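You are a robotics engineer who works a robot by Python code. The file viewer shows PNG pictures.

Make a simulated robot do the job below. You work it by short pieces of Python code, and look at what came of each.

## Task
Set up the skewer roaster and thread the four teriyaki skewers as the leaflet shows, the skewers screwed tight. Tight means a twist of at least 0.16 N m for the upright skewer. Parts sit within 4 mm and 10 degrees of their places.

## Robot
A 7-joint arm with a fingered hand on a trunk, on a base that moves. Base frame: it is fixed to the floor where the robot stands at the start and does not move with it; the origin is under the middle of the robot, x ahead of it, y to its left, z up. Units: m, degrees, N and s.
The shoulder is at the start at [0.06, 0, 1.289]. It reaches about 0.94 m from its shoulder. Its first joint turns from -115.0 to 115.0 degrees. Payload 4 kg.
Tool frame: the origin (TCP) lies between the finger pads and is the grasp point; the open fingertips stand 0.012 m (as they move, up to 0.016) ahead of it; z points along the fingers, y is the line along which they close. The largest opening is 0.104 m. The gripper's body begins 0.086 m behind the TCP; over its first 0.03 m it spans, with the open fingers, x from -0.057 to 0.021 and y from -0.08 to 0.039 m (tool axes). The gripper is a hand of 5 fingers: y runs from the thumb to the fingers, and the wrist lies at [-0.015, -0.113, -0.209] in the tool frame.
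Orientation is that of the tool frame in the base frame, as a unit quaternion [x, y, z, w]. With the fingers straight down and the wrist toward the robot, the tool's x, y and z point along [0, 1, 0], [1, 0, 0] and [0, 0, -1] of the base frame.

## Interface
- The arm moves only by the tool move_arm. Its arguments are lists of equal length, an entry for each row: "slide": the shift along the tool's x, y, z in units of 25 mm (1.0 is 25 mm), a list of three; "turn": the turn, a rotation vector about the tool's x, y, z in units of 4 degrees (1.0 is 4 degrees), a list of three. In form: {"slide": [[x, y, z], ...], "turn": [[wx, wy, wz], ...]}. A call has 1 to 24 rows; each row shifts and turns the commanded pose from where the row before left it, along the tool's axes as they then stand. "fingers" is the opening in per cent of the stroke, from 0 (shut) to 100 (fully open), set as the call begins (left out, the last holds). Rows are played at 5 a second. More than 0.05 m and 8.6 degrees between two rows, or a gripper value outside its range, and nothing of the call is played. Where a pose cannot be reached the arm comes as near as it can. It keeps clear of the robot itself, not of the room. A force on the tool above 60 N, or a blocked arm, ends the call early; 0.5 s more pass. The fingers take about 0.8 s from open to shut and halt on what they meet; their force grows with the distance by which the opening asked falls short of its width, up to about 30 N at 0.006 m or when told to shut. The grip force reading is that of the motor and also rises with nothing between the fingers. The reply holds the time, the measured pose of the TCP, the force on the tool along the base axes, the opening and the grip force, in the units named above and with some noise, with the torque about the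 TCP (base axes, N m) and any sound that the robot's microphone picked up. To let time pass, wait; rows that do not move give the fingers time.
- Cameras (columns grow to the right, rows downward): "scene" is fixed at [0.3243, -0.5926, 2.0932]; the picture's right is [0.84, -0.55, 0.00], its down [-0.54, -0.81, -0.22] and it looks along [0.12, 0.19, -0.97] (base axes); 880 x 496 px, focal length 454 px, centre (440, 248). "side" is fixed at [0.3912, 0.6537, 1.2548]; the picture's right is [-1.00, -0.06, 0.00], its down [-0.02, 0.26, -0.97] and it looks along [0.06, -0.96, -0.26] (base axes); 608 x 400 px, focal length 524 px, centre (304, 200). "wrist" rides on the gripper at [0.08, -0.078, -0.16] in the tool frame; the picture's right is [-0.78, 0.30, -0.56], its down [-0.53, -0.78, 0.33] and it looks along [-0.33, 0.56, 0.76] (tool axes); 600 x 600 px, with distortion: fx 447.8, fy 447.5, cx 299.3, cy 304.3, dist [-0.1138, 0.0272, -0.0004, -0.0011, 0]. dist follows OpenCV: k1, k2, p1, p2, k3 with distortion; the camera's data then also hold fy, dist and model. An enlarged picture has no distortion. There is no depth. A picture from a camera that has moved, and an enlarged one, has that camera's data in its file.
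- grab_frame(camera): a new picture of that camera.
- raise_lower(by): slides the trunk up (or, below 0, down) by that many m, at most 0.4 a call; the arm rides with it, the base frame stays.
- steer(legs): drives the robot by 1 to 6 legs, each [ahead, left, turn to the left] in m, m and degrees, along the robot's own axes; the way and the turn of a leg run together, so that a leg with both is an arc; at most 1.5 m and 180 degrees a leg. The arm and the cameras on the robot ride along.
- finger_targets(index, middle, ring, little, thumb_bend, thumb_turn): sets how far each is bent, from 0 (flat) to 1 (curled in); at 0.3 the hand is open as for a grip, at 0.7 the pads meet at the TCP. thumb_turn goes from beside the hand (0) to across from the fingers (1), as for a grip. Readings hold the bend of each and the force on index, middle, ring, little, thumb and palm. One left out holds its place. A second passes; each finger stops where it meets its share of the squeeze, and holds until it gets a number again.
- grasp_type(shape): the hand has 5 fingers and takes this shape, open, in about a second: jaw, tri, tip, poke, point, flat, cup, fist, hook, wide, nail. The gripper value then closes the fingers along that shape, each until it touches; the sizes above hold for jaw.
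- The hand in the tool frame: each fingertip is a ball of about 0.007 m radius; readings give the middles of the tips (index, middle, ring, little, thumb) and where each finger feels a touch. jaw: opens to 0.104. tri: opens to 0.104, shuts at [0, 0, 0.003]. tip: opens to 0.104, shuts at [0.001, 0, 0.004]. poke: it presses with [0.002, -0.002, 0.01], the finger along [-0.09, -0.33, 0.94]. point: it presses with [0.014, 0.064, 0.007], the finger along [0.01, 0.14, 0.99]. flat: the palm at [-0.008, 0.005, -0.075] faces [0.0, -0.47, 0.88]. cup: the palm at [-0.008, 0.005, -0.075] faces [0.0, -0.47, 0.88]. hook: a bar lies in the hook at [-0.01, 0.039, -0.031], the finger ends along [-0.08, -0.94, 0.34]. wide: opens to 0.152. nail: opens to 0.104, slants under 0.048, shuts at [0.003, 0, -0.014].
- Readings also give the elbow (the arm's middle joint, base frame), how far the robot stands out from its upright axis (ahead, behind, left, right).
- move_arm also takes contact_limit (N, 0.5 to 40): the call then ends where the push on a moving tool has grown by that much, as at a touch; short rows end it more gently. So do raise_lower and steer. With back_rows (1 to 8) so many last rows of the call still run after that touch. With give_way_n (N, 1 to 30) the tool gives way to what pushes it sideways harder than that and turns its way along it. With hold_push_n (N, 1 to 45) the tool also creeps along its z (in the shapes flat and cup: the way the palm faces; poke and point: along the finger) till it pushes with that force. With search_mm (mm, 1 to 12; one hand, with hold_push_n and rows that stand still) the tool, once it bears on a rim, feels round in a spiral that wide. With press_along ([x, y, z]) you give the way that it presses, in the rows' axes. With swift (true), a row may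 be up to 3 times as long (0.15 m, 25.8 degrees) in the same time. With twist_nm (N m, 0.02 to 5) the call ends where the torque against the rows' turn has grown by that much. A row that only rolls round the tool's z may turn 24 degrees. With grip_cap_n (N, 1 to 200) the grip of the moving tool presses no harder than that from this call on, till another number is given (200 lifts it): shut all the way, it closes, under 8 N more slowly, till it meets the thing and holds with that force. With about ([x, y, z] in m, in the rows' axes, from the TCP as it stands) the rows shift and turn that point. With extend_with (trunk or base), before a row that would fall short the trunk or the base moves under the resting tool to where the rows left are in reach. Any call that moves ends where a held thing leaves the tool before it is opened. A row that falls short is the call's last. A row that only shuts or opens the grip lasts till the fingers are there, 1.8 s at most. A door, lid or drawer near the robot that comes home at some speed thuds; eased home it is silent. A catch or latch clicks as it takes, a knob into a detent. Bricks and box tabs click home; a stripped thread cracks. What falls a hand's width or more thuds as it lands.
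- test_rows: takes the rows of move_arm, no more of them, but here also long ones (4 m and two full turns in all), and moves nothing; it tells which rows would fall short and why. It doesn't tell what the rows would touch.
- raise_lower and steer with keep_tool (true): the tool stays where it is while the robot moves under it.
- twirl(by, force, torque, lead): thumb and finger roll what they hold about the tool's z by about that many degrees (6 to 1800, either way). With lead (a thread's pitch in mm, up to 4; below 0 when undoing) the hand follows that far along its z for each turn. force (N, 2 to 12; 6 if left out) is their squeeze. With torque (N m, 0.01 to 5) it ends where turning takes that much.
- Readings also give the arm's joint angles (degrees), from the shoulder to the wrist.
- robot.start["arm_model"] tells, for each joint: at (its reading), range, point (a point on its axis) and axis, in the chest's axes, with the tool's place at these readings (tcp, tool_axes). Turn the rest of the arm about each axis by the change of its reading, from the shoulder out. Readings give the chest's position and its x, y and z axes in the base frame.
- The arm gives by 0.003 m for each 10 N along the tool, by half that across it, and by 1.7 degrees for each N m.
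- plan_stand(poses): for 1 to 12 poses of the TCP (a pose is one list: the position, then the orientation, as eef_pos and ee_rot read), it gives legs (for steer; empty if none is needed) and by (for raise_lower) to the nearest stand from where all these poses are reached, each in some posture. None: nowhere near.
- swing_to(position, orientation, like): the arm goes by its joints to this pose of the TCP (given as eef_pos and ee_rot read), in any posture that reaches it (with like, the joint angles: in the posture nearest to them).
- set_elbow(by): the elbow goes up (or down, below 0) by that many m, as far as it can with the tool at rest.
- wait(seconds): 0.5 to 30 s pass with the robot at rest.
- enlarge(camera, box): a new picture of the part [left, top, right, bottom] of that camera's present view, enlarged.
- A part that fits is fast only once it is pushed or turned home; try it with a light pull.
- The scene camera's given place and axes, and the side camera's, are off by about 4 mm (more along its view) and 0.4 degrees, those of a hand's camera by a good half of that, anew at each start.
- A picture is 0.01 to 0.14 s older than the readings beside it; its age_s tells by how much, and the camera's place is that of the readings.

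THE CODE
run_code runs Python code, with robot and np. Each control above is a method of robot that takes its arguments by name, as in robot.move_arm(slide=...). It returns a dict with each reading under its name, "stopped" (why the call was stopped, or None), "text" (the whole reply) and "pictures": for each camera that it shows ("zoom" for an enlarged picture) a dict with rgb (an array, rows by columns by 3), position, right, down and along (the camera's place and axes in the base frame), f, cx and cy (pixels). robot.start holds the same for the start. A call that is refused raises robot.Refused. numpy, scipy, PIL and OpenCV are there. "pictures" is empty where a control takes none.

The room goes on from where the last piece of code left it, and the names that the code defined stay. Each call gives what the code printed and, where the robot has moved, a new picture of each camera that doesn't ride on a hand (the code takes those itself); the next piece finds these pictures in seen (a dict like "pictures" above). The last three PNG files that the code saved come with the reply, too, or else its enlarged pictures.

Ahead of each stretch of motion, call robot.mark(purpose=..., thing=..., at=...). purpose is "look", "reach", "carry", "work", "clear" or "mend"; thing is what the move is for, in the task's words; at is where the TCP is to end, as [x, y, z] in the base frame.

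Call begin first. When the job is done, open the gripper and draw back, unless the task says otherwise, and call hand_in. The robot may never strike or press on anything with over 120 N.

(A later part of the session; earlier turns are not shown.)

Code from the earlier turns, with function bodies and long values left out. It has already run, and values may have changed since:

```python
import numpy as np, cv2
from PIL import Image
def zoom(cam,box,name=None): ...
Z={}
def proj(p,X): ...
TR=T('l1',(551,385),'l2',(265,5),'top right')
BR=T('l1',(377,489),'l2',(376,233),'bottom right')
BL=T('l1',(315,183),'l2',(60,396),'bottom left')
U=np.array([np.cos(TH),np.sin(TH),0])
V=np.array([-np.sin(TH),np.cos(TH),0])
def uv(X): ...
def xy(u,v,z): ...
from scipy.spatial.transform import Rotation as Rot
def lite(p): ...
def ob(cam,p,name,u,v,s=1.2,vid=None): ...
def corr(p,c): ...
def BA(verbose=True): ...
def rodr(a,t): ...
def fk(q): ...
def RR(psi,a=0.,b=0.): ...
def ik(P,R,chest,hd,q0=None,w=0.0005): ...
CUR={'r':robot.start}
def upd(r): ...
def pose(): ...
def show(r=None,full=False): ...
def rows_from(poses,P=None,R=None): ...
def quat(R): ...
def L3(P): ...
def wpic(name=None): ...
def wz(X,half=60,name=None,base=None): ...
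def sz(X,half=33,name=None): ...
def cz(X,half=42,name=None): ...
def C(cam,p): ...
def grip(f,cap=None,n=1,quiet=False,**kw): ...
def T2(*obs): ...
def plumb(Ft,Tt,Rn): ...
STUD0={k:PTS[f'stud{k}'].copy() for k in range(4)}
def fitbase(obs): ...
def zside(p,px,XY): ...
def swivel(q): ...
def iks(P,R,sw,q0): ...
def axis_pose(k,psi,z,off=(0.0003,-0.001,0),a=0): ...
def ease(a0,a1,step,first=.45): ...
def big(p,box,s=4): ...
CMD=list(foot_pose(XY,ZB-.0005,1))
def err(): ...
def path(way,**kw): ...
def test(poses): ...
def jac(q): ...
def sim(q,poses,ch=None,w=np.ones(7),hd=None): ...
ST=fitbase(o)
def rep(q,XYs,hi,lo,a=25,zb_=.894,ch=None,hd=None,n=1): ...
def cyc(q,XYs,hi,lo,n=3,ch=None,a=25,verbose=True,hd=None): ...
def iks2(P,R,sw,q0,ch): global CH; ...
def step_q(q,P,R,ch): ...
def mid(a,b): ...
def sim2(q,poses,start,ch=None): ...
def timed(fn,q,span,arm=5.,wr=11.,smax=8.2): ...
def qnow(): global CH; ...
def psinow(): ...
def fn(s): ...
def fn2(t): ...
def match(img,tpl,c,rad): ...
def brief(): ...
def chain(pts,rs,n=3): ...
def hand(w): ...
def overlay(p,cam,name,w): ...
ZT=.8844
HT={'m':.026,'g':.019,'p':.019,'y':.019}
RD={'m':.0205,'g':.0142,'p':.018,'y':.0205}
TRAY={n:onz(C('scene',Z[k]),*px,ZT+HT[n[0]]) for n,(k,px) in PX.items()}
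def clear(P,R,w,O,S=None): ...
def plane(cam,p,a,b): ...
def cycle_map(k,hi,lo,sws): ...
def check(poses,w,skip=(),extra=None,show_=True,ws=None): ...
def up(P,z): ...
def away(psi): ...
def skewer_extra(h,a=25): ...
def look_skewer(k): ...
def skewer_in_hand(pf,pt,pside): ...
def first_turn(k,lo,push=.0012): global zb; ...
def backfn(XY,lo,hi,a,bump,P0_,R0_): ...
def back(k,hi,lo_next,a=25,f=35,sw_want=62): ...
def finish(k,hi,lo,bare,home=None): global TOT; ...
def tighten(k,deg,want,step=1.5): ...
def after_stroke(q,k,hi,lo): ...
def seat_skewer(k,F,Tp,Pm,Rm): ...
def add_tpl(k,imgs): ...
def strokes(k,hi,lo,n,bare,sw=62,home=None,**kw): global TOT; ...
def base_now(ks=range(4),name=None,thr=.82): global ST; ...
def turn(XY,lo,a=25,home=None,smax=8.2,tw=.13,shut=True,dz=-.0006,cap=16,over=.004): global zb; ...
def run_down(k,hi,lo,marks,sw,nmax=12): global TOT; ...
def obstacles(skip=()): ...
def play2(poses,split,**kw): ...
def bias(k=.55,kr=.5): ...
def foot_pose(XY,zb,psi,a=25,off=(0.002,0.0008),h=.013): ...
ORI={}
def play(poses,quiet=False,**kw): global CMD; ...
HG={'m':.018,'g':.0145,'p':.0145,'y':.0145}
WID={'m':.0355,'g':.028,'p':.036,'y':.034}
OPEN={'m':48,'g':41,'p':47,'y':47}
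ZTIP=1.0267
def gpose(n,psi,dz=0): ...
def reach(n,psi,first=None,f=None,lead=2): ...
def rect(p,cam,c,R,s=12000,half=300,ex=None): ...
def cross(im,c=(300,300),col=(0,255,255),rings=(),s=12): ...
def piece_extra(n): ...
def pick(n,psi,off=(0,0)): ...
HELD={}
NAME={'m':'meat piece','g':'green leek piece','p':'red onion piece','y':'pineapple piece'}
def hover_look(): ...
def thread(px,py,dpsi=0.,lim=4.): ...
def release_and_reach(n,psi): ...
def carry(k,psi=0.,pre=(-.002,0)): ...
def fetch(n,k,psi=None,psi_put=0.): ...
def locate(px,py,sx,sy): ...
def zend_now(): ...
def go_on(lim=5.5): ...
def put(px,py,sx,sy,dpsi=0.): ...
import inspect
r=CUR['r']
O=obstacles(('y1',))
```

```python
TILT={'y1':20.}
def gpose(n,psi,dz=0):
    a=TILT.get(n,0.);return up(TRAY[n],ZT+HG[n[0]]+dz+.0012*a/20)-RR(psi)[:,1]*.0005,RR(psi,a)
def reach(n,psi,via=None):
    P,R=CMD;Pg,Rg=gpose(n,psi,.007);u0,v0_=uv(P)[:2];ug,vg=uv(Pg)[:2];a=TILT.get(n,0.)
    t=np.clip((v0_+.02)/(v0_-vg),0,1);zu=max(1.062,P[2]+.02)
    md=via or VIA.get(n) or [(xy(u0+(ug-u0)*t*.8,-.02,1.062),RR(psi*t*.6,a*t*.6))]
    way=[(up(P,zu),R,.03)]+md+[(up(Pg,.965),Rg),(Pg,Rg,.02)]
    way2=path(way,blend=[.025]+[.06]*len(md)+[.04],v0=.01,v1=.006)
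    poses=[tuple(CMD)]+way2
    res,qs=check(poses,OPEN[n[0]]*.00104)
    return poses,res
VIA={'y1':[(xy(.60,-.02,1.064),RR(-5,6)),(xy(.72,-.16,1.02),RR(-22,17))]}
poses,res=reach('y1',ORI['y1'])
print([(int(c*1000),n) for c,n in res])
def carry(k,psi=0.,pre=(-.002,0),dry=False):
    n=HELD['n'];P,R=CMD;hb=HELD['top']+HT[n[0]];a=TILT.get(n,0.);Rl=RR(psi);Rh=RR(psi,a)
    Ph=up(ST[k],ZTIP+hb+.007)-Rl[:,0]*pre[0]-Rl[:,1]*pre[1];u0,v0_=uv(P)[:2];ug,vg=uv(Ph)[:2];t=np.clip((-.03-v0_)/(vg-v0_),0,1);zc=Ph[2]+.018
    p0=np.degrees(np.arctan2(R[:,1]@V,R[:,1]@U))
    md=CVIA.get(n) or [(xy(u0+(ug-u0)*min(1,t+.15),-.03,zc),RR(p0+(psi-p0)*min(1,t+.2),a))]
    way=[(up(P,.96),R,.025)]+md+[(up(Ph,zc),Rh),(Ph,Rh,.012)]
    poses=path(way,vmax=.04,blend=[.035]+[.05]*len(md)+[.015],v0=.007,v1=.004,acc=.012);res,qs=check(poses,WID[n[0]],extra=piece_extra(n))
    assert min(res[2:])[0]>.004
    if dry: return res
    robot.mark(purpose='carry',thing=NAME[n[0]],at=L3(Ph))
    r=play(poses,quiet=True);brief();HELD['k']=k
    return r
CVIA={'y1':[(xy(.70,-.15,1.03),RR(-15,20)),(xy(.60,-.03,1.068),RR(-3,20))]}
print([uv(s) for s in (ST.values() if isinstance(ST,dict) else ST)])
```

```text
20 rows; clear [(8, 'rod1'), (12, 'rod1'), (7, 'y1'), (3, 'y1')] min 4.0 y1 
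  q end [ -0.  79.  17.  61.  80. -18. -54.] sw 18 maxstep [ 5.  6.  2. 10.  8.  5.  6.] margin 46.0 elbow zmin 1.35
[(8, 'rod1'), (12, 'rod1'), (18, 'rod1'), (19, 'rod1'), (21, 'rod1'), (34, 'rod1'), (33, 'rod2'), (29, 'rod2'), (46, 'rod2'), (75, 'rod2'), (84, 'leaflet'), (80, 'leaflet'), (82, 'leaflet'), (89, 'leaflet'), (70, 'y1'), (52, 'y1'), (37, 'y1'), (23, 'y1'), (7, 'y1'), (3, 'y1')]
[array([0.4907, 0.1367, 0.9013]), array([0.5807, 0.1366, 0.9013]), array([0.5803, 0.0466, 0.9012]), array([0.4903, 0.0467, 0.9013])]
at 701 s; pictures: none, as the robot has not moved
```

```python
fetch('y1',2)
```

```text
20 rows; clear [(7, 'g1@1'), (8, 'g1@1'), (7, 'y1'), (3, 'y1')] min 4.0 y1 
  q end [ -0.  79.  17.  61.  80. -18. -54.] sw 18 maxstep [ 5.  6.  2. 10.  8.  5.  6.] margin 46.0 elbow zmin 1.35
t 707.2 psi -29 F [0.0, 0.6, 0.1] Mz -0.02 err [ 0.4 -1.2  0.3] q [ -1.  78.  17.  62.  80. -18. -53.] sw 17 elbow z 1.359  
grip w 0.029 ff [3.7, 5.1, 0.0, 0.1, 6.7, 0.0] F [0.23, -0.32, 2.02] piece in tool [ 1.8 -0.7 -3.9] touch [[0.0062, 0.016, 0.0034], [-0.0088, 0.0174, 0.0053], None, None, [-0.0007, -0.0164, 0.0021]]
16 rows; clear [(12, 'trayrim'), (11, 'rod2'), (3, 'rod2')] min 3.6 rod2 
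  q end [ -7.  49.  35. 109.  56. -29. -34.] sw 26 maxstep [ 5.  5.  4.  9. 13.  2. 10.] margin 40.0 elbow zmin 1.36
Traceback (most recent call last):
  File "code115", line 1, in <module>
    fetch('y1',2)
    ~~~~~^^^^^^^^
  File "code103", line 27, in fetch
    pick(n,psi,off=(-.0015,0));r=carry(k,psi_put);hover_look()
                                 ~~~~~^^^^^^^^^^^
  File "code114", line 23, in carry
    assert min(res[2:])[0]>.004
           ^^^^^^^^^^^^^^^^^^^^
AssertionError
at 710 s; pictures: scene, side, b.png, c.png
```

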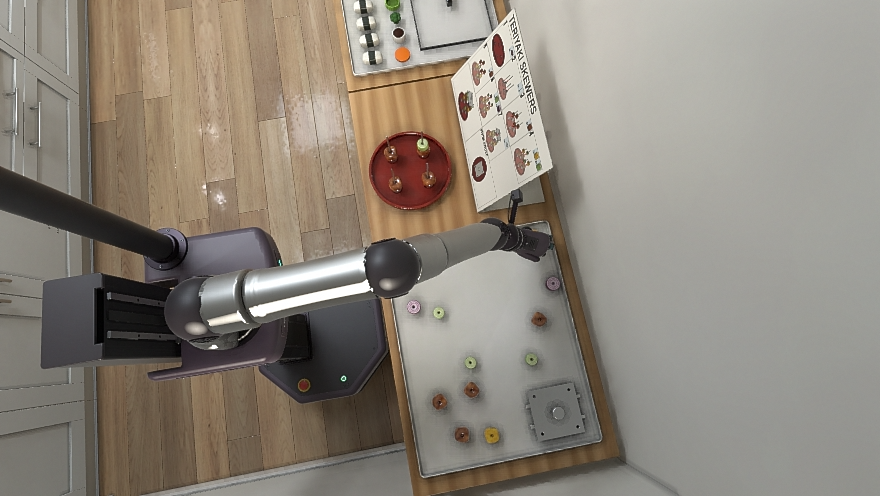

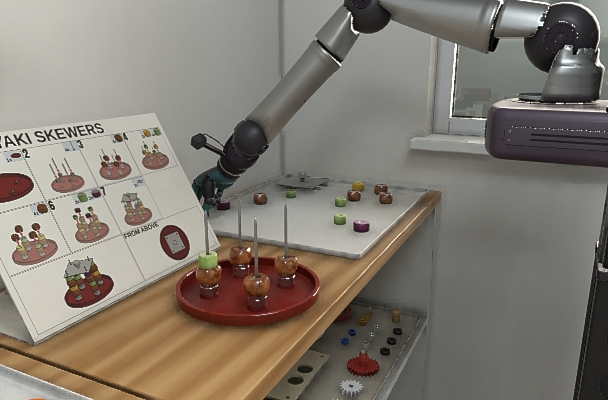

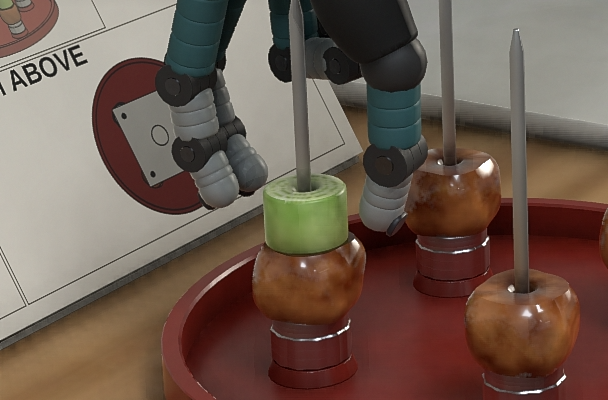

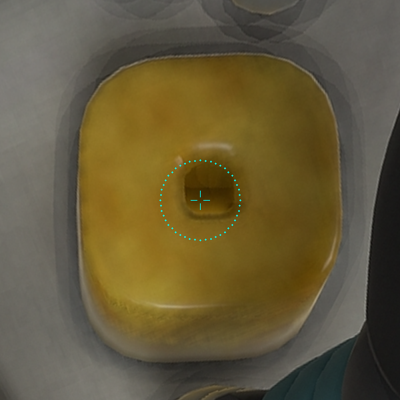

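```python
def piece_extra(n):
    zc=HG[n[0]]-HT[n[0]]/2+.0012*TILT.get(n,0.)/20;h=HT[n[0]]/2;Rt=Rot.from_euler('y',-TILT.get(n,0.),degrees=True).as_matrix()
    return np.array([[*(Rt@np.array([*(np.array([np.cos(t),np.sin(t)])*(RD[n[0]]-h)),zc])),h+.001] for t in np.arange(0,6.28,.785)])
r=carry(2,0.);hover_look()
```

```text
16 rows; clear [(12, 'trayrim'), (14, 'rod2'), (6, 'rod2')] min 6.5 rod2 
  q end [ -7.  49.  35. 109.  56. -29. -34.] sw 26 maxstep [ 5.  5.  4.  9. 13.  2. 10.] margin 40.0 elbow zmin 1.36
t 713.5 psi 0 F [0.4, 0.6, -0.5] Mz -0.02 err [-1.4 -0.1  0.2] q [ -6.  49.  36. 108.  57. -29. -35.] sw 27 elbow z 1.5152
at 714 s; pictures: scene, side, a.png
```

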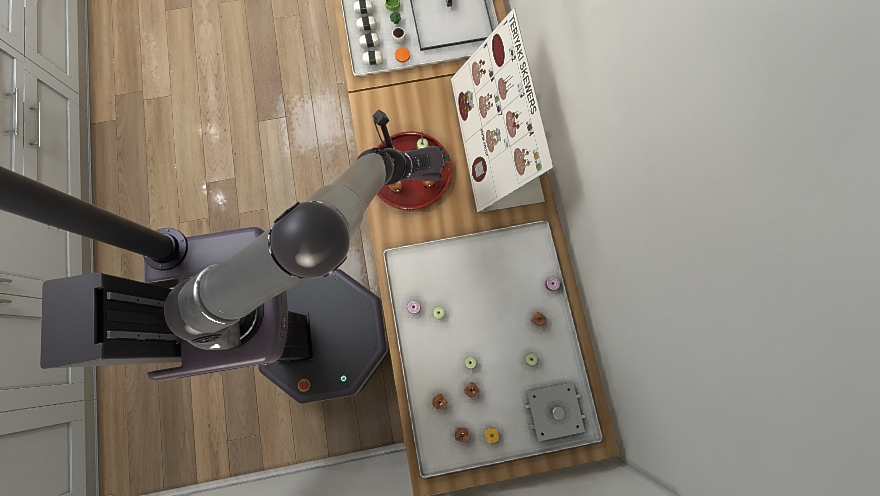

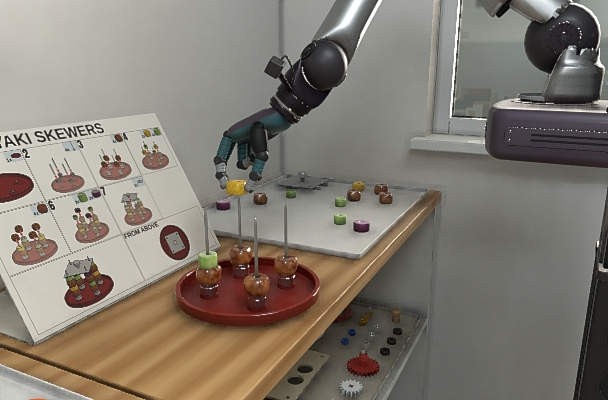

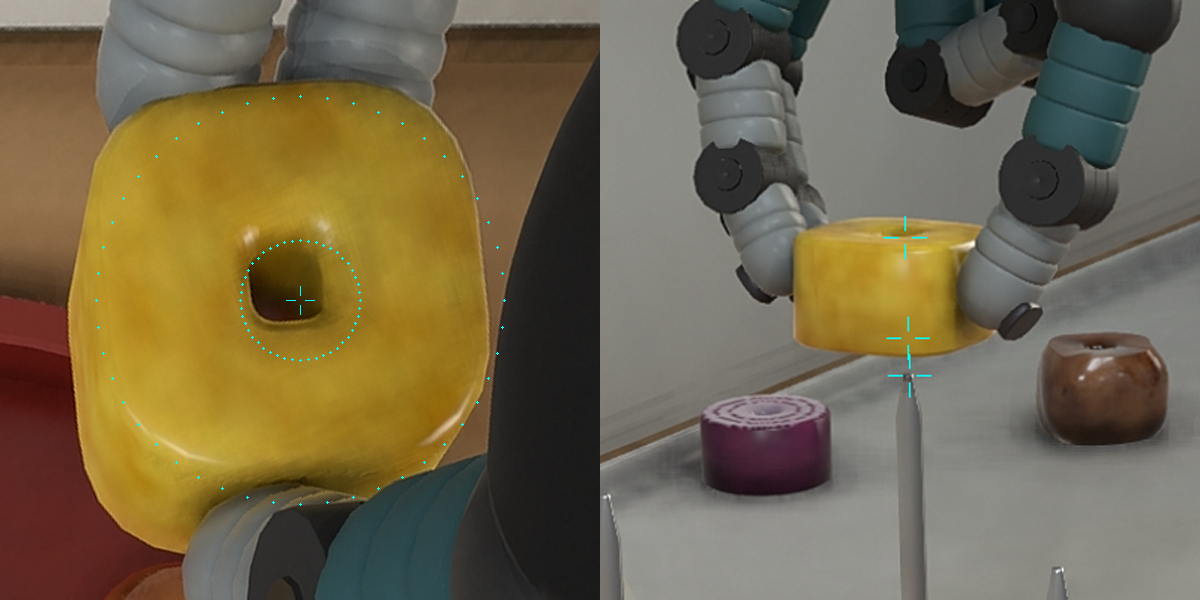

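```python
put(286,278,897,233)
poses,res=reach('y2',ORI['y2'])
```

```text
hole - rod uvz [1.2 1.2 0.9] miss 0.5 in tool [ 1.1  2.6 -5.1]
t 718.8 psi 0 F [0.8, -5.0, 1.1] Mz -0.01 err [-0.2  0.  -0.3] q [ -6.  66.  36. 105.  39. -38. -26.] sw 35 elbow z 1.4282  
bottom above its place 2.9 mm [3.2, 6.5, 0.0, 0.1, 6.3, 0.0] d [1.2 1.8 0. ]
bottom above its place 2.9 mm
26 rows; clear [(8, 'm2@2'), (14, 'm2@2'), (9, 'y2'), (3, 'y2')] min 3.9 y2 
  q end [ 64.  76.  32.  73.   5.  12. -65.] sw 32 maxstep [ 8.  5.  4.  7. 10.  5. 12.] margin 33.0 elbow zmin 1.37
at 719 s; pictures: scene, side
```

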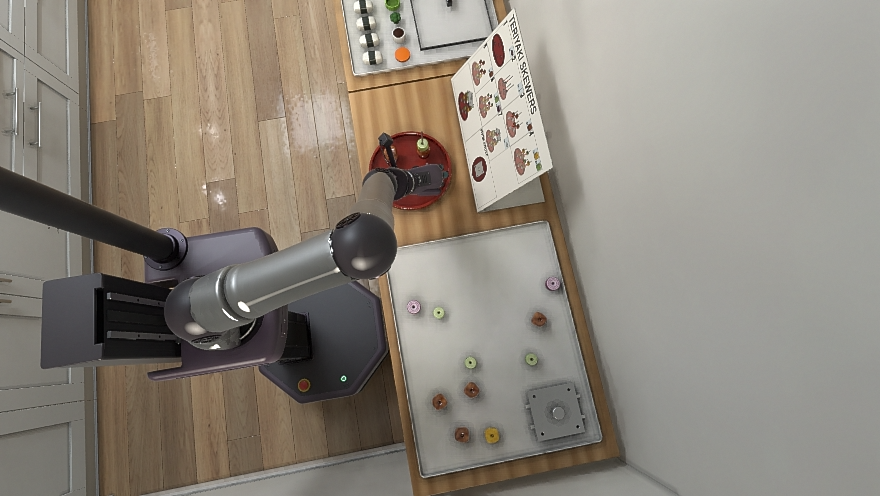

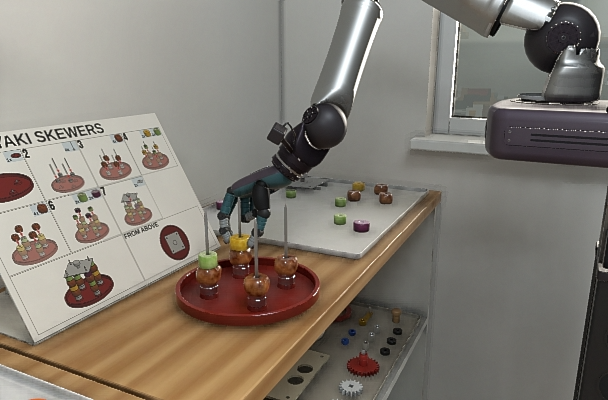

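```python
psi=ORI['y2'];n='y2'
r=release_and_reach(n,psi);assert not r['stopped']
o=base_now();print({k:np.round(uv(o[k]-STUD0[k])*1000,1) for k in o})
Z['wp']=wz(TRAY[n],110);Image.fromarray(cross(rect(Z['wp'],'wrist',TRAY[n],RR(psinow())),rings=(5,))).resize((400,400)).save('c.png')
sz(up((ST[0]+ST[2])/2,.965),75,'a.png');
```

```text
26 rows; clear [(3, 'y1@2'), (3, 'y1@2'), (9, 'y2'), (3, 'y2')] min 3.4 y1@2 
  q end [ 64.  76.  32.  73.   5.  12. -65.] sw 32 maxstep [ 8.  5.  4.  7. 10.  5. 12.] margin 33.0 elbow zmin 1.37
t 728.1 psi -1 F [0.6, -0.7, -0.1] Mz -0.04 err [-1.3  1.2 -3.2] q [ 63.  76.  31.  74.   5.  12. -64.] sw 32 elbow z 1.3705  
0 ; 1 ; 2 ; 3 ; 
{}
at 728 s; pictures: scene, side, b.png, c.png, a.png
```

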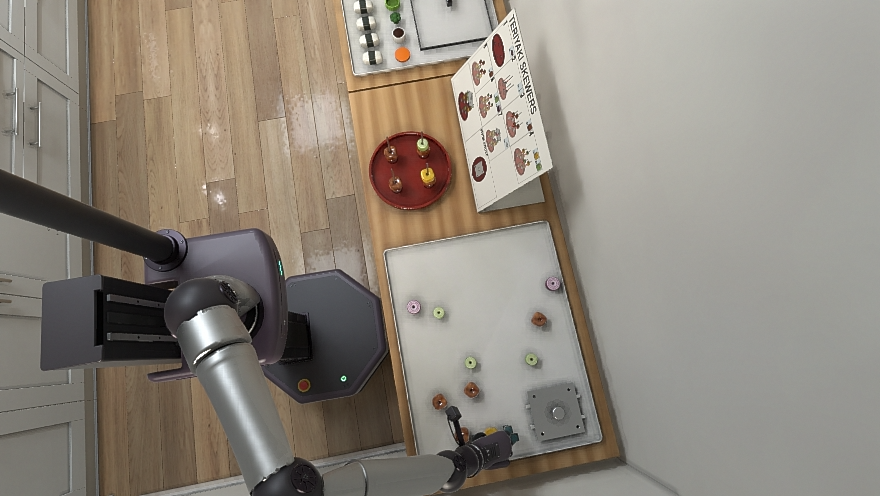

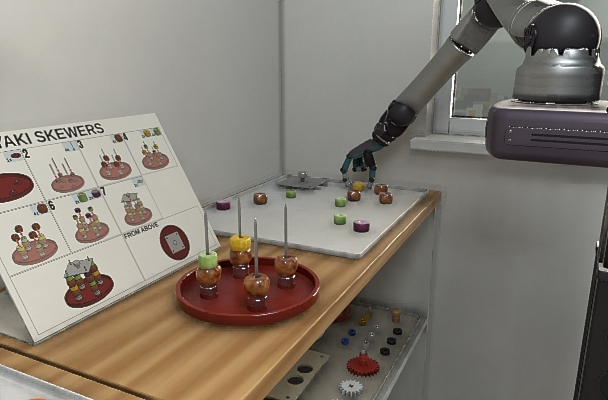

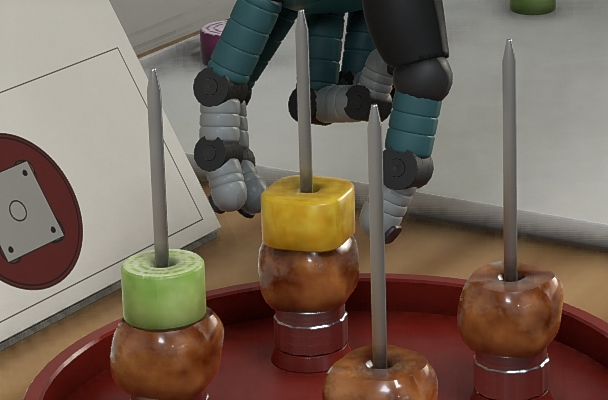

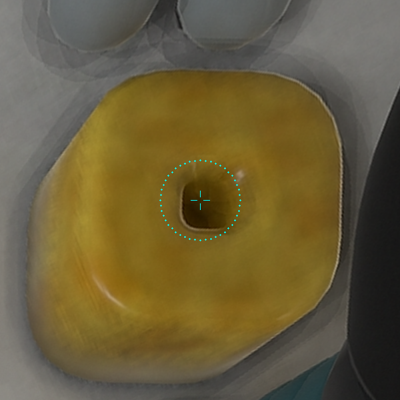

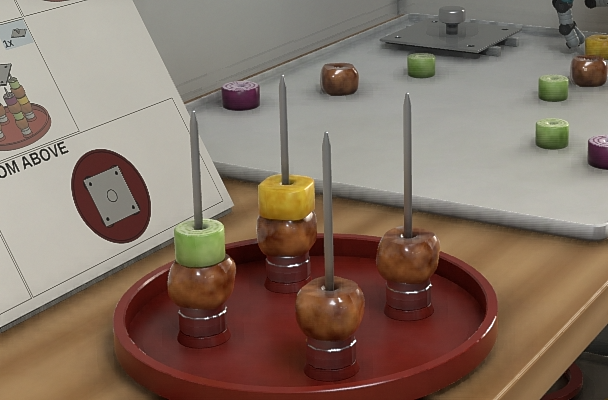

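```python
r=CUR['r'];print([k for k in r.keys()]);print('elbow uv',uv(np.array(r['elbow'])) if 'elbow' in r else None)
print(list(Z.keys()))
def tipview(name='a.png',z=None,half=14):
    ims=[]
    for cam,fz in(('side',sz),('scene',cz)):
        row=[]
        for k in range(4):
            X=up(ST[k],z or ZTIP);p=fz(X,half);im=p['rgb'].copy();c=proj(C(cam,p),X)
            M=np.float32([[1,0,150-c[0]],[0,1,150-c[1]]]);im=cv2.warpAffine(im,M,(300,300));cross(im,(150,150));row.append(im)
            print(cam,k,'px/mm',round(p['f']/((X-p['position'])@p['along'])/1000,1),end='; ')
        ims.append(np.hstack(row))
    Image.fromarray(np.vstack(ims)).save(name)
tipview()
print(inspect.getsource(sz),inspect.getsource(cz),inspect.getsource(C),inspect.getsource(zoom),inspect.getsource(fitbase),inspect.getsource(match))
```

```text
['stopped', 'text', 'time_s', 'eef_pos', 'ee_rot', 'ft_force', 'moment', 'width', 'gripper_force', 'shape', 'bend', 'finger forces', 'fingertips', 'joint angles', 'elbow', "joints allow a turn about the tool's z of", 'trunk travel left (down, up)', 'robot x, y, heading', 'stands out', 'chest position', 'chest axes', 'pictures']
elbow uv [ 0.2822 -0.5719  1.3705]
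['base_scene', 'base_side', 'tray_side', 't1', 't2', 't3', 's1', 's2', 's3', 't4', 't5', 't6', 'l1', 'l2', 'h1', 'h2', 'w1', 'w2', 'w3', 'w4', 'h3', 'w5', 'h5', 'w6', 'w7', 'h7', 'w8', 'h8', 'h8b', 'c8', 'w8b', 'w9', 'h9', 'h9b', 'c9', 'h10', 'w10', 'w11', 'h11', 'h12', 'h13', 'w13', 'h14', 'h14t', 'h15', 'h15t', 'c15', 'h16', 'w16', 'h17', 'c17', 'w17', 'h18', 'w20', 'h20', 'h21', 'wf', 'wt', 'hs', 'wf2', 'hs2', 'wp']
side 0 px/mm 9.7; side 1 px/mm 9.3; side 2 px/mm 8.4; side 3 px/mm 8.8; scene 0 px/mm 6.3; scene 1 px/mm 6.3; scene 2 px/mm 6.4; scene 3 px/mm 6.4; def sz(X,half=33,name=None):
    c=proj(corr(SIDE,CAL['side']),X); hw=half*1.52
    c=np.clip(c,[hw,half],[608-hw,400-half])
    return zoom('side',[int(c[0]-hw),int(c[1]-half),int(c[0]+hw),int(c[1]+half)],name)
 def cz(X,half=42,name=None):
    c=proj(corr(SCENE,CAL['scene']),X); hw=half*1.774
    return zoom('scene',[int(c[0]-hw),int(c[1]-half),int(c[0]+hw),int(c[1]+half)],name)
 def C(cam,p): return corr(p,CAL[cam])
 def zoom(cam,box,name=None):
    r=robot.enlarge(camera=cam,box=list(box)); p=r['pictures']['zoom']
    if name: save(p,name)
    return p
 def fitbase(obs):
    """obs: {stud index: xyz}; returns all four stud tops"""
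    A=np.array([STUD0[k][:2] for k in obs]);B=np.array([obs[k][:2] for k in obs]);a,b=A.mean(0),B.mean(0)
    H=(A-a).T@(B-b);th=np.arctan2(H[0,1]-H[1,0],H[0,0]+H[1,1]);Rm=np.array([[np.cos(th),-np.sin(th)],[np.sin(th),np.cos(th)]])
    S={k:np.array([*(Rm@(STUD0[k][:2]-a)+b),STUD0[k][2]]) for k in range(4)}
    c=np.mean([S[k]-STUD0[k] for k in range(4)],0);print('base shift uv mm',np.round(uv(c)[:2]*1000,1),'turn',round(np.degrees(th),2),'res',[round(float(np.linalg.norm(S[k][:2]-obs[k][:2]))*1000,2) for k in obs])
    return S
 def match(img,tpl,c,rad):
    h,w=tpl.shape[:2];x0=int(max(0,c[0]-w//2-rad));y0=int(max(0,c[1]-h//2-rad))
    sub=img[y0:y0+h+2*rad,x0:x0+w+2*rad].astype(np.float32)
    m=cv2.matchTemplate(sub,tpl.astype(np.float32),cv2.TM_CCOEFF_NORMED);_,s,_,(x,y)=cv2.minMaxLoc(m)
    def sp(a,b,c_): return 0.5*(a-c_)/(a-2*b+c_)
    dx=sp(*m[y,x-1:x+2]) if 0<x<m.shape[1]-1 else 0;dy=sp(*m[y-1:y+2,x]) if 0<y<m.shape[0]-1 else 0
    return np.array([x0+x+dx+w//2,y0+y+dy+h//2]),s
at 728 s; pictures: a.png
```

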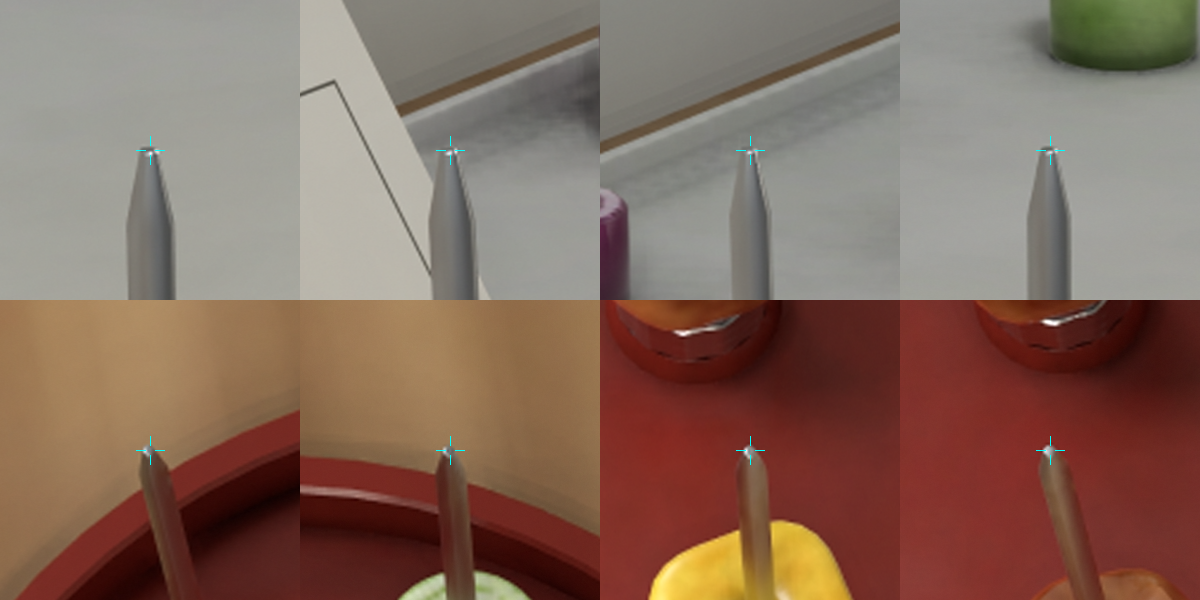

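```python
pick('y2',ORI['y2'],off=(-.0015,0));r=carry(0,0.);hover_look()
```

```text
grip w 0.0272 ff [3.9, 3.6, 0.0, 0.0, 7.2, 0.0] F [0.11, -0.19, -0.03] piece in tool [ 1.2  1.8 -3.7] touch [[0.0068, 0.015, 0.004], [-0.0063, 0.0159, 0.0041], None, None, [0.0004, -0.0171, 0.0029]]
26 rows; clear [(13, 'm8'), (8, 'rod0')] min 8.2 rod0 
  q end [-28.  54.  42.  97.  89. -59. -61.] sw 33 maxstep [7. 3. 2. 7. 8. 5. 2.] margin 22.0 elbow zmin 1.37
t 737.2 psi -0 F [0.3, -0.6, -0.5] Mz -0.03 err [0.9 1.1 1.6] q [-28.  54.  43.  97.  88. -59. -61.] sw 33 elbow z 1.4898
at 737 s; pictures: scene, side, a.png
```

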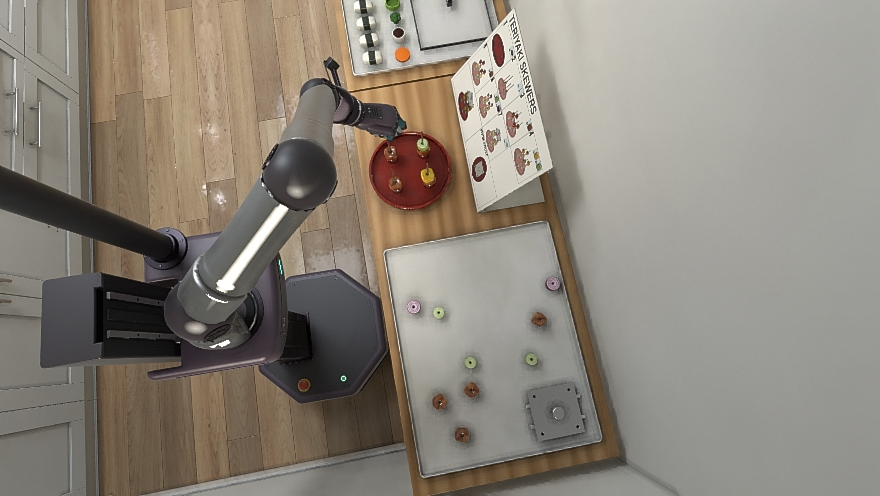

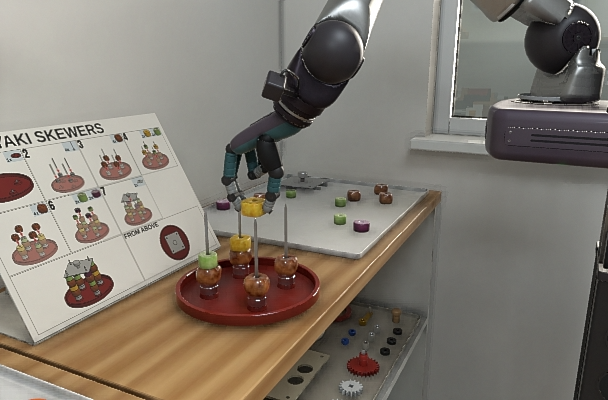

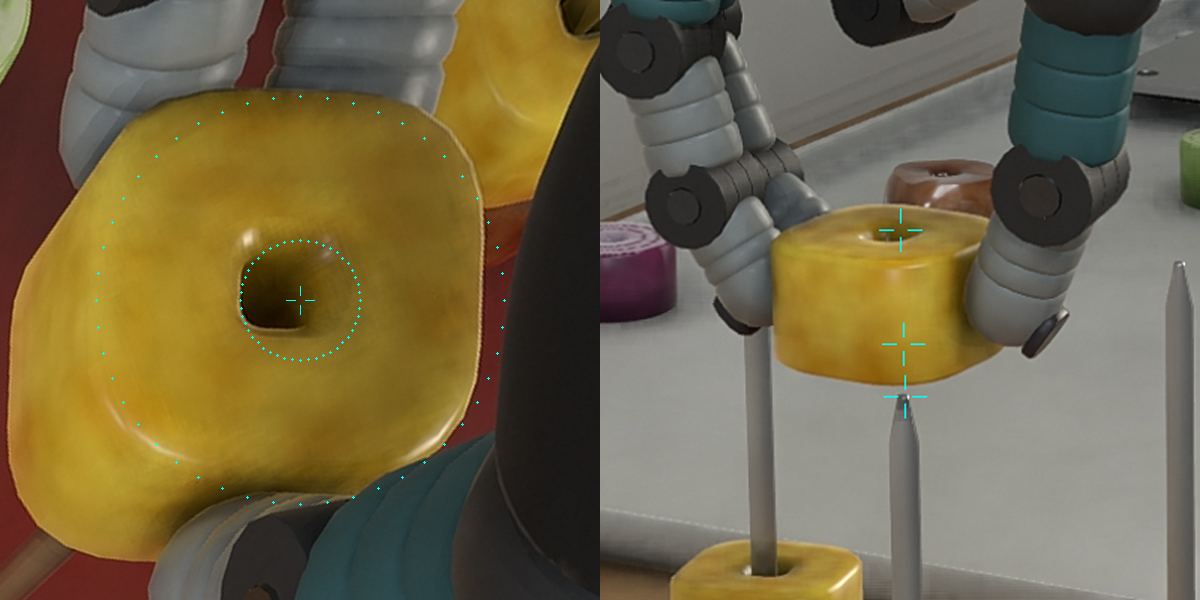

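```python
put(287,284,888,233)
print(check([gpose('g2',0.,.0)],.043)[0],check([gpose('g2',-10.,.0)],.043)[0],check([gpose('g2',10.,.0)],.043)[0])
poses,res=reach('g2',0.)
```

```text
hole - rod uvz [ 1.7  0.8 -0.6] miss 0.2 in tool [-2.3  0.8 -3.1]
t 742.5 psi -0 F [1.4, -2.0, 1.8] Mz -0.02 err [ 0.7 -1.4 -0.4] q [-32.  66.  36.  94.  78. -56. -50.] sw 34 elbow z 1.4283  
bottom above its place -0.7 mm [4.5, 4.7, 0.0, 0.0, 7.2, 0.0] d [1.7 1.5 0. ]
bottom above its place -0.7 mm
1 rows; clear [(7, 'g2')] min 7.3 g2 
  q end [ 23.  61.  12. 119.  -4. -35. -17.] sw 12 maxstep [55.  4. 25. 25. 82. 21. 34.] margin 33.0 elbow zmin 1.45
1 rows; clear [(7, 'g2')] min 7.3 g2 
  q end [ 18.  61.  10. 120.   8. -38. -15.] sw 10 maxstep [50.  5. 26. 26. 69. 18. 36.] margin 32.0 elbow zmin 1.45
1 rows; clear [(7, 'g2')] min 7.3 g2 
  q end [ 29.  62.  14. 118. -16. -31. -19.] sw 14 maxstep [60.  4. 22. 24. 94. 25. 31.] margin 34.0 elbow zmin 1.45
[(np.float64(0.007300000000000025), 'g2')] [(np.float64(0.007300000000000029), 'g2')] [(np.float64(0.007300000000000004), 'g2')]
20 rows; clear [(5, 'rod0'), (13, 'rod0'), (14, 'rod0'), (11, 'g2'), (7, 'g2')] min 5.8 rod0 
  q end [ 38.  65.  27. 120.   8. -35. -41.] sw 28 maxstep [ 7.  4.  2.  7. 10.  4.  4.] margin 22.0 elbow zmin 1.43
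at 742 s; pictures: scene, side
```

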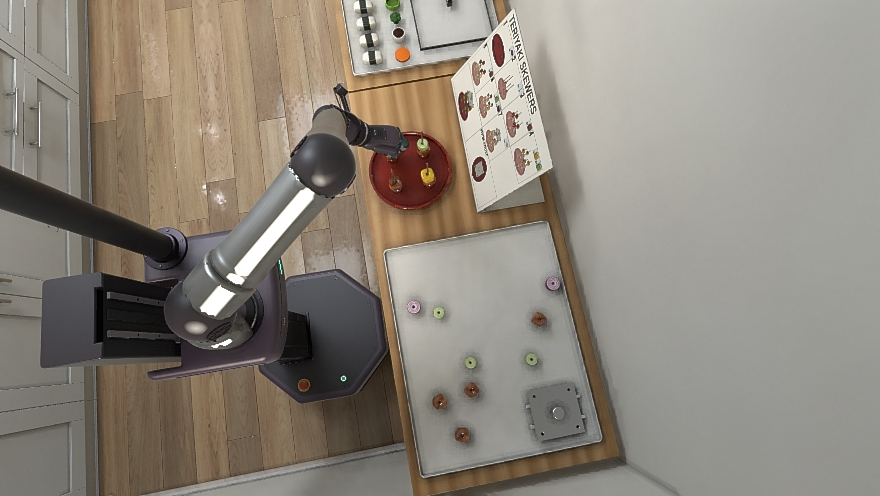

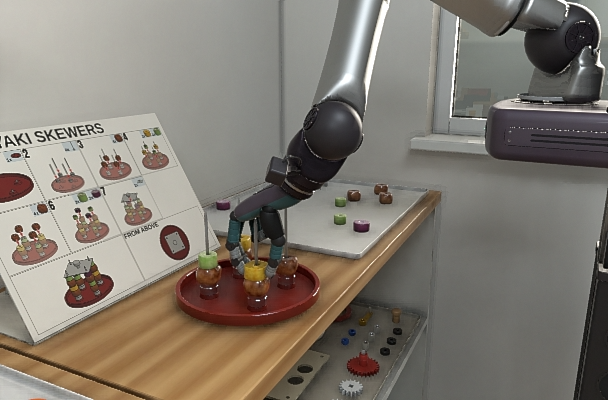

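```python
fetch('g2',3,psi=0.)
```

```text
20 rows; clear [(0, 'y2@0'), (0, 'y2@0'), (14, 'rod0'), (11, 'g2'), (7, 'g2')] min 0.6 y2@0 
  q end [ 38.  65.  27. 120.   8. -35. -41.] sw 28 maxstep [ 7.  4.  2.  7. 10.  4.  4.] margin 22.0 elbow zmin 1.43
t 749.2 psi -0 F [-0.5, 1.0, -0.7] Mz -0.02 err [-0.6  0.4  0.8] q [ 37.  65.  27. 120.   9. -35. -42.] sw 28 elbow z 1.435  
grip w 0.0214 ff [3.1, 3.7, 0.0, 0.0, 5.9, 0.0] F [0.1, -0.11, 0.33] piece in tool [ 2.2 -0.8 -4.9] touch [[0.0073, 0.0134, 0.0046], [-0.0055, 0.0109, 0.0044], None, None, [0.0013, -0.0141, 0.0032]]
16 rows; clear [(14, 'rod3'), (5, 'rod3')] min 5.8 rod3 
  q end [-19.  46.  40. 112.  82. -51. -54.] sw 28 maxstep [6. 4. 2. 4. 9. 3. 4.] margin 22.0 elbow zmin 1.44
t 756.1 psi -0 F [-0.7, 0.1, -0.2] Mz -0.03 err [0.3 1.4 0.2] q [-18.  47.  41. 112.  82. -52. -55.] sw 29 elbow z 1.5248
at 756 s; pictures: scene, side, b.png, c.png, a.png
```

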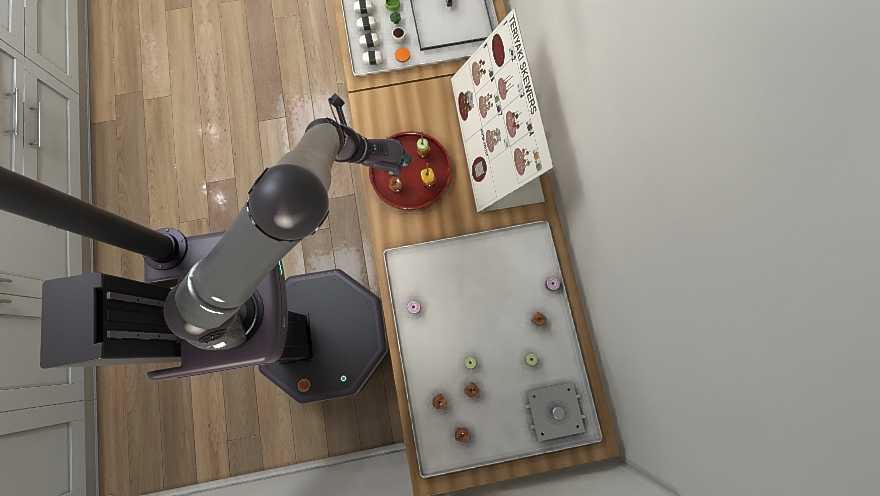

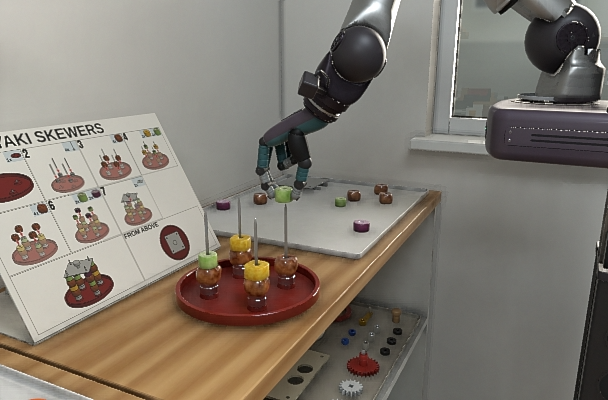

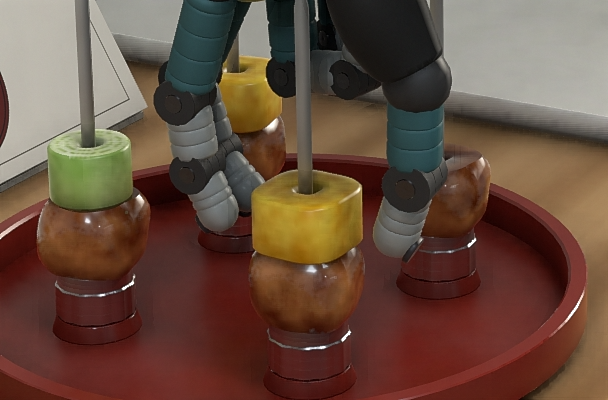

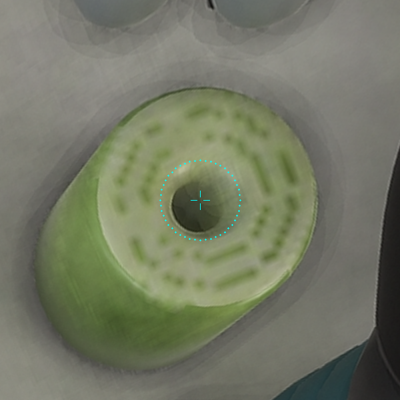

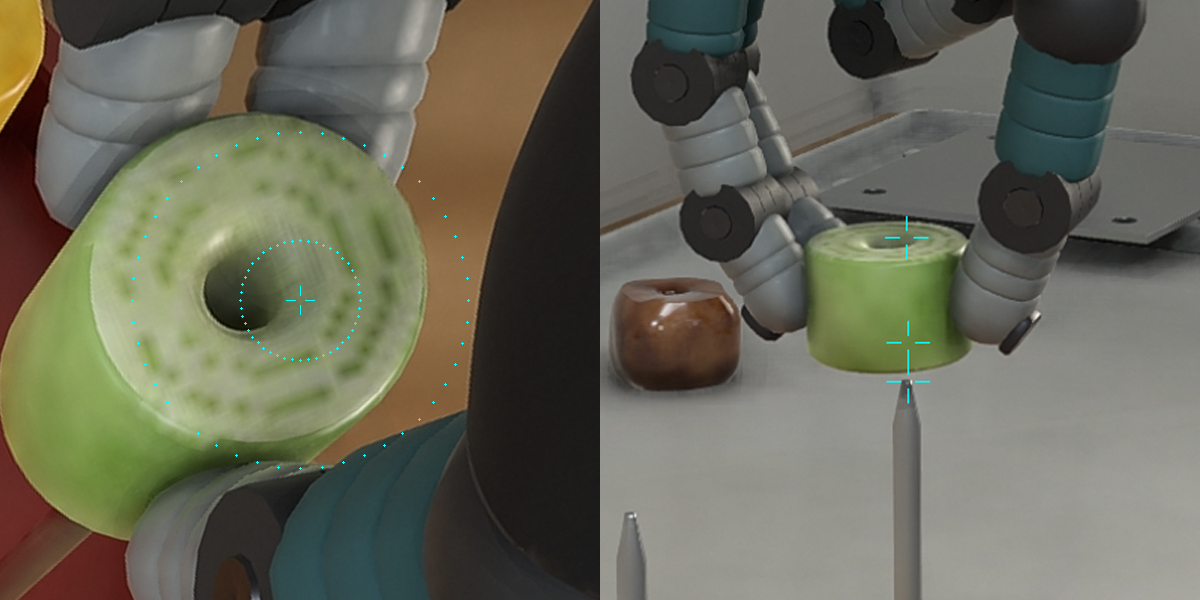

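```python
put(259,279,887,242)
for n in('m5','m6','m7','m8'):
    print(n,ORI[n]);poses,res=reach(n,ORI[n])
```

```text
hole - rod uvz [ 2.1  3.2 -0.5] miss 0.2 in tool [-0.2  1.8 -4.4]
t 761.4 psi -0 F [3.7, -0.9, 1.6] Mz -0.03 err [ 0.2 -1.1  0.4] q [-22.  60.  35. 110.  67. -53. -42.] sw 31 elbow z 1.4564  
bottom above its place 2.8 mm [4.4, 5.1, 0.0, 0.0, 4.9, 0.0] d [2.1 3.9 0. ]
bottom above its place 2.8 mm
m5 -40.56460178127306
21 rows; clear [(6, 'rod3'), (14, 'rod3'), (7, 'm5'), (4, 'm5')] min 4.5 m5 
  q end [ 16.  77.  22.  63.  92. -35. -83.] sw 22 maxstep [5. 5. 3. 8. 5. 3. 6.] margin 36.0 elbow zmin 1.36
m6 38.68138574295157
22 rows; clear [(6, 'rod3'), (14, 'rod3'), (7, 'm6'), (4, 'm6')] min 4.5 m6 
  q end [ 69.  79.  45.  80. -14.  30. -84.] sw 46 maxstep [10.  5.  2.  8. 13.  9.  5.] margin 22.0 elbow zmin 1.35
m7 26.063987502279385
23 rows; clear [(6, 'rod3'), (13, 'rod3'), (6, 'm7'), (4, 'm7')] min 4.5 m7 
  q end [ 84.  77.  46.  97. -27.  18. -69.] sw 49 maxstep [10.  5.  3.  7. 13.  8.  5.] margin 16.0 elbow zmin 1.36
m8 -10.260457752551007
24 rows; clear [(6, 'rod3'), (14, 'rod3'), (7, 'm8'), (4, 'm8')] min 4.5 m8 
  q end [ 72.  71.  32.  91.  -8.  -1. -48.] sw 32 maxstep [ 8.  5.  2.  7. 10.  5.  4.] margin 18.0 elbow zmin 1.4
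at 761 s; pictures: scene, side
```

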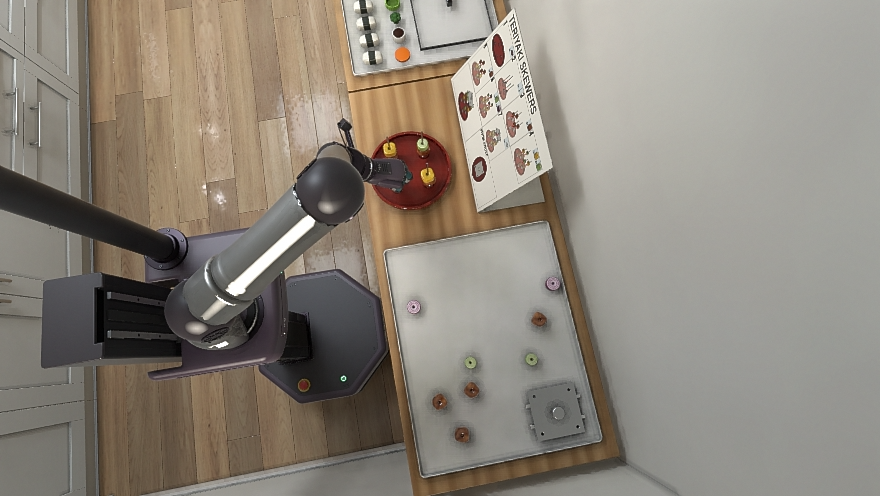

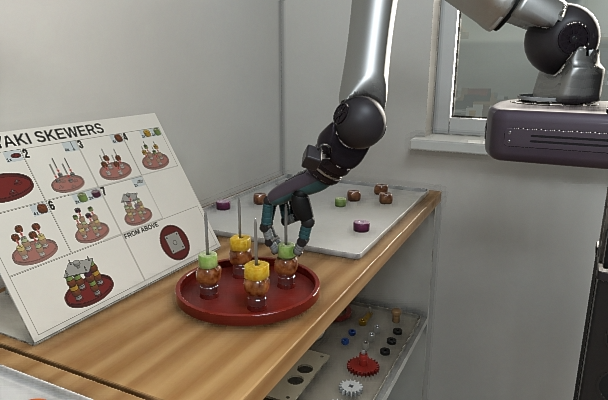

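```python
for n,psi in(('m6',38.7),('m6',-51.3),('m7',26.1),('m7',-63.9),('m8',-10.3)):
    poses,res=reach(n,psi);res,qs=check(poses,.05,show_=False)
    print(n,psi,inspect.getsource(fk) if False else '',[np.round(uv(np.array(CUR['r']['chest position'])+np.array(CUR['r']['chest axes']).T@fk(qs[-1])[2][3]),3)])
fetch('m5',1)
```

```text
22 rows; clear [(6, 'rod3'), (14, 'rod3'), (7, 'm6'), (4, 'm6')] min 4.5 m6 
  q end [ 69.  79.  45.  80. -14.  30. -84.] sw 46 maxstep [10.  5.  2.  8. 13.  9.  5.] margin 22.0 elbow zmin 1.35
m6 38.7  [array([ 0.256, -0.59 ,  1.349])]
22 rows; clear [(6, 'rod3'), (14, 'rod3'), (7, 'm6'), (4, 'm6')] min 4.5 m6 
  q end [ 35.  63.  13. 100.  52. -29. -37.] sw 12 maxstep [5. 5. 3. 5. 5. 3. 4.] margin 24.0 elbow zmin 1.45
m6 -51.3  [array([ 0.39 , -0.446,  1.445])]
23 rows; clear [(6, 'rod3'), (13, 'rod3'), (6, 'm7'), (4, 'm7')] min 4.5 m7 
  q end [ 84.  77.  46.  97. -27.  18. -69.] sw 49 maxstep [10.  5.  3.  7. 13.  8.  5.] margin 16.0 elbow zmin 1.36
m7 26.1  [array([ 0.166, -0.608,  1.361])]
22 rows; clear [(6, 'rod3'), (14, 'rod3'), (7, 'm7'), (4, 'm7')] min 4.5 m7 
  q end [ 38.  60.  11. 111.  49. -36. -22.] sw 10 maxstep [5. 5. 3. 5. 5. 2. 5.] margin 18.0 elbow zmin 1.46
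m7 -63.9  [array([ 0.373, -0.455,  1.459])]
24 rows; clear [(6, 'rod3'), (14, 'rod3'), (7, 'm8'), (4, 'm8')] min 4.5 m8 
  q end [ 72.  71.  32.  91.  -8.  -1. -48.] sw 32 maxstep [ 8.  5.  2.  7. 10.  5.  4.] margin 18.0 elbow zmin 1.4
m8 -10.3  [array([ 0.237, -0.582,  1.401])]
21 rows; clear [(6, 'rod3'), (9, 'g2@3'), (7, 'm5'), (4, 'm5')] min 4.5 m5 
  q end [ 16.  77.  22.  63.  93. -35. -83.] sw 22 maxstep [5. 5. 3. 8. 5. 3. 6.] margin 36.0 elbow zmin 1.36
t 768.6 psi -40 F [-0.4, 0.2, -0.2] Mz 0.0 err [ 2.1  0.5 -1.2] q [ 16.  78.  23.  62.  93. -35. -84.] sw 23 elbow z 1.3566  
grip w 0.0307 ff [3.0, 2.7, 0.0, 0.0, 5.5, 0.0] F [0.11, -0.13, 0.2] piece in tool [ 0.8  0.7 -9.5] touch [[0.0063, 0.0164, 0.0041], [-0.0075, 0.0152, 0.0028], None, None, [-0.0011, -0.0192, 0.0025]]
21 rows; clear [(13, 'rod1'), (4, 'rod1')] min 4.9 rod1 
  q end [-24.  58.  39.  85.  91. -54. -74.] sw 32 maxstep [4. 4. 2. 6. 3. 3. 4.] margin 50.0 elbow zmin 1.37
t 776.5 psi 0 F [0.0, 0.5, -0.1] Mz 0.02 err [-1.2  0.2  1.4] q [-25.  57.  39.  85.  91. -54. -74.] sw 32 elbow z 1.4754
at 776 s; pictures: scene, side, b.png, c.png, a.png
```

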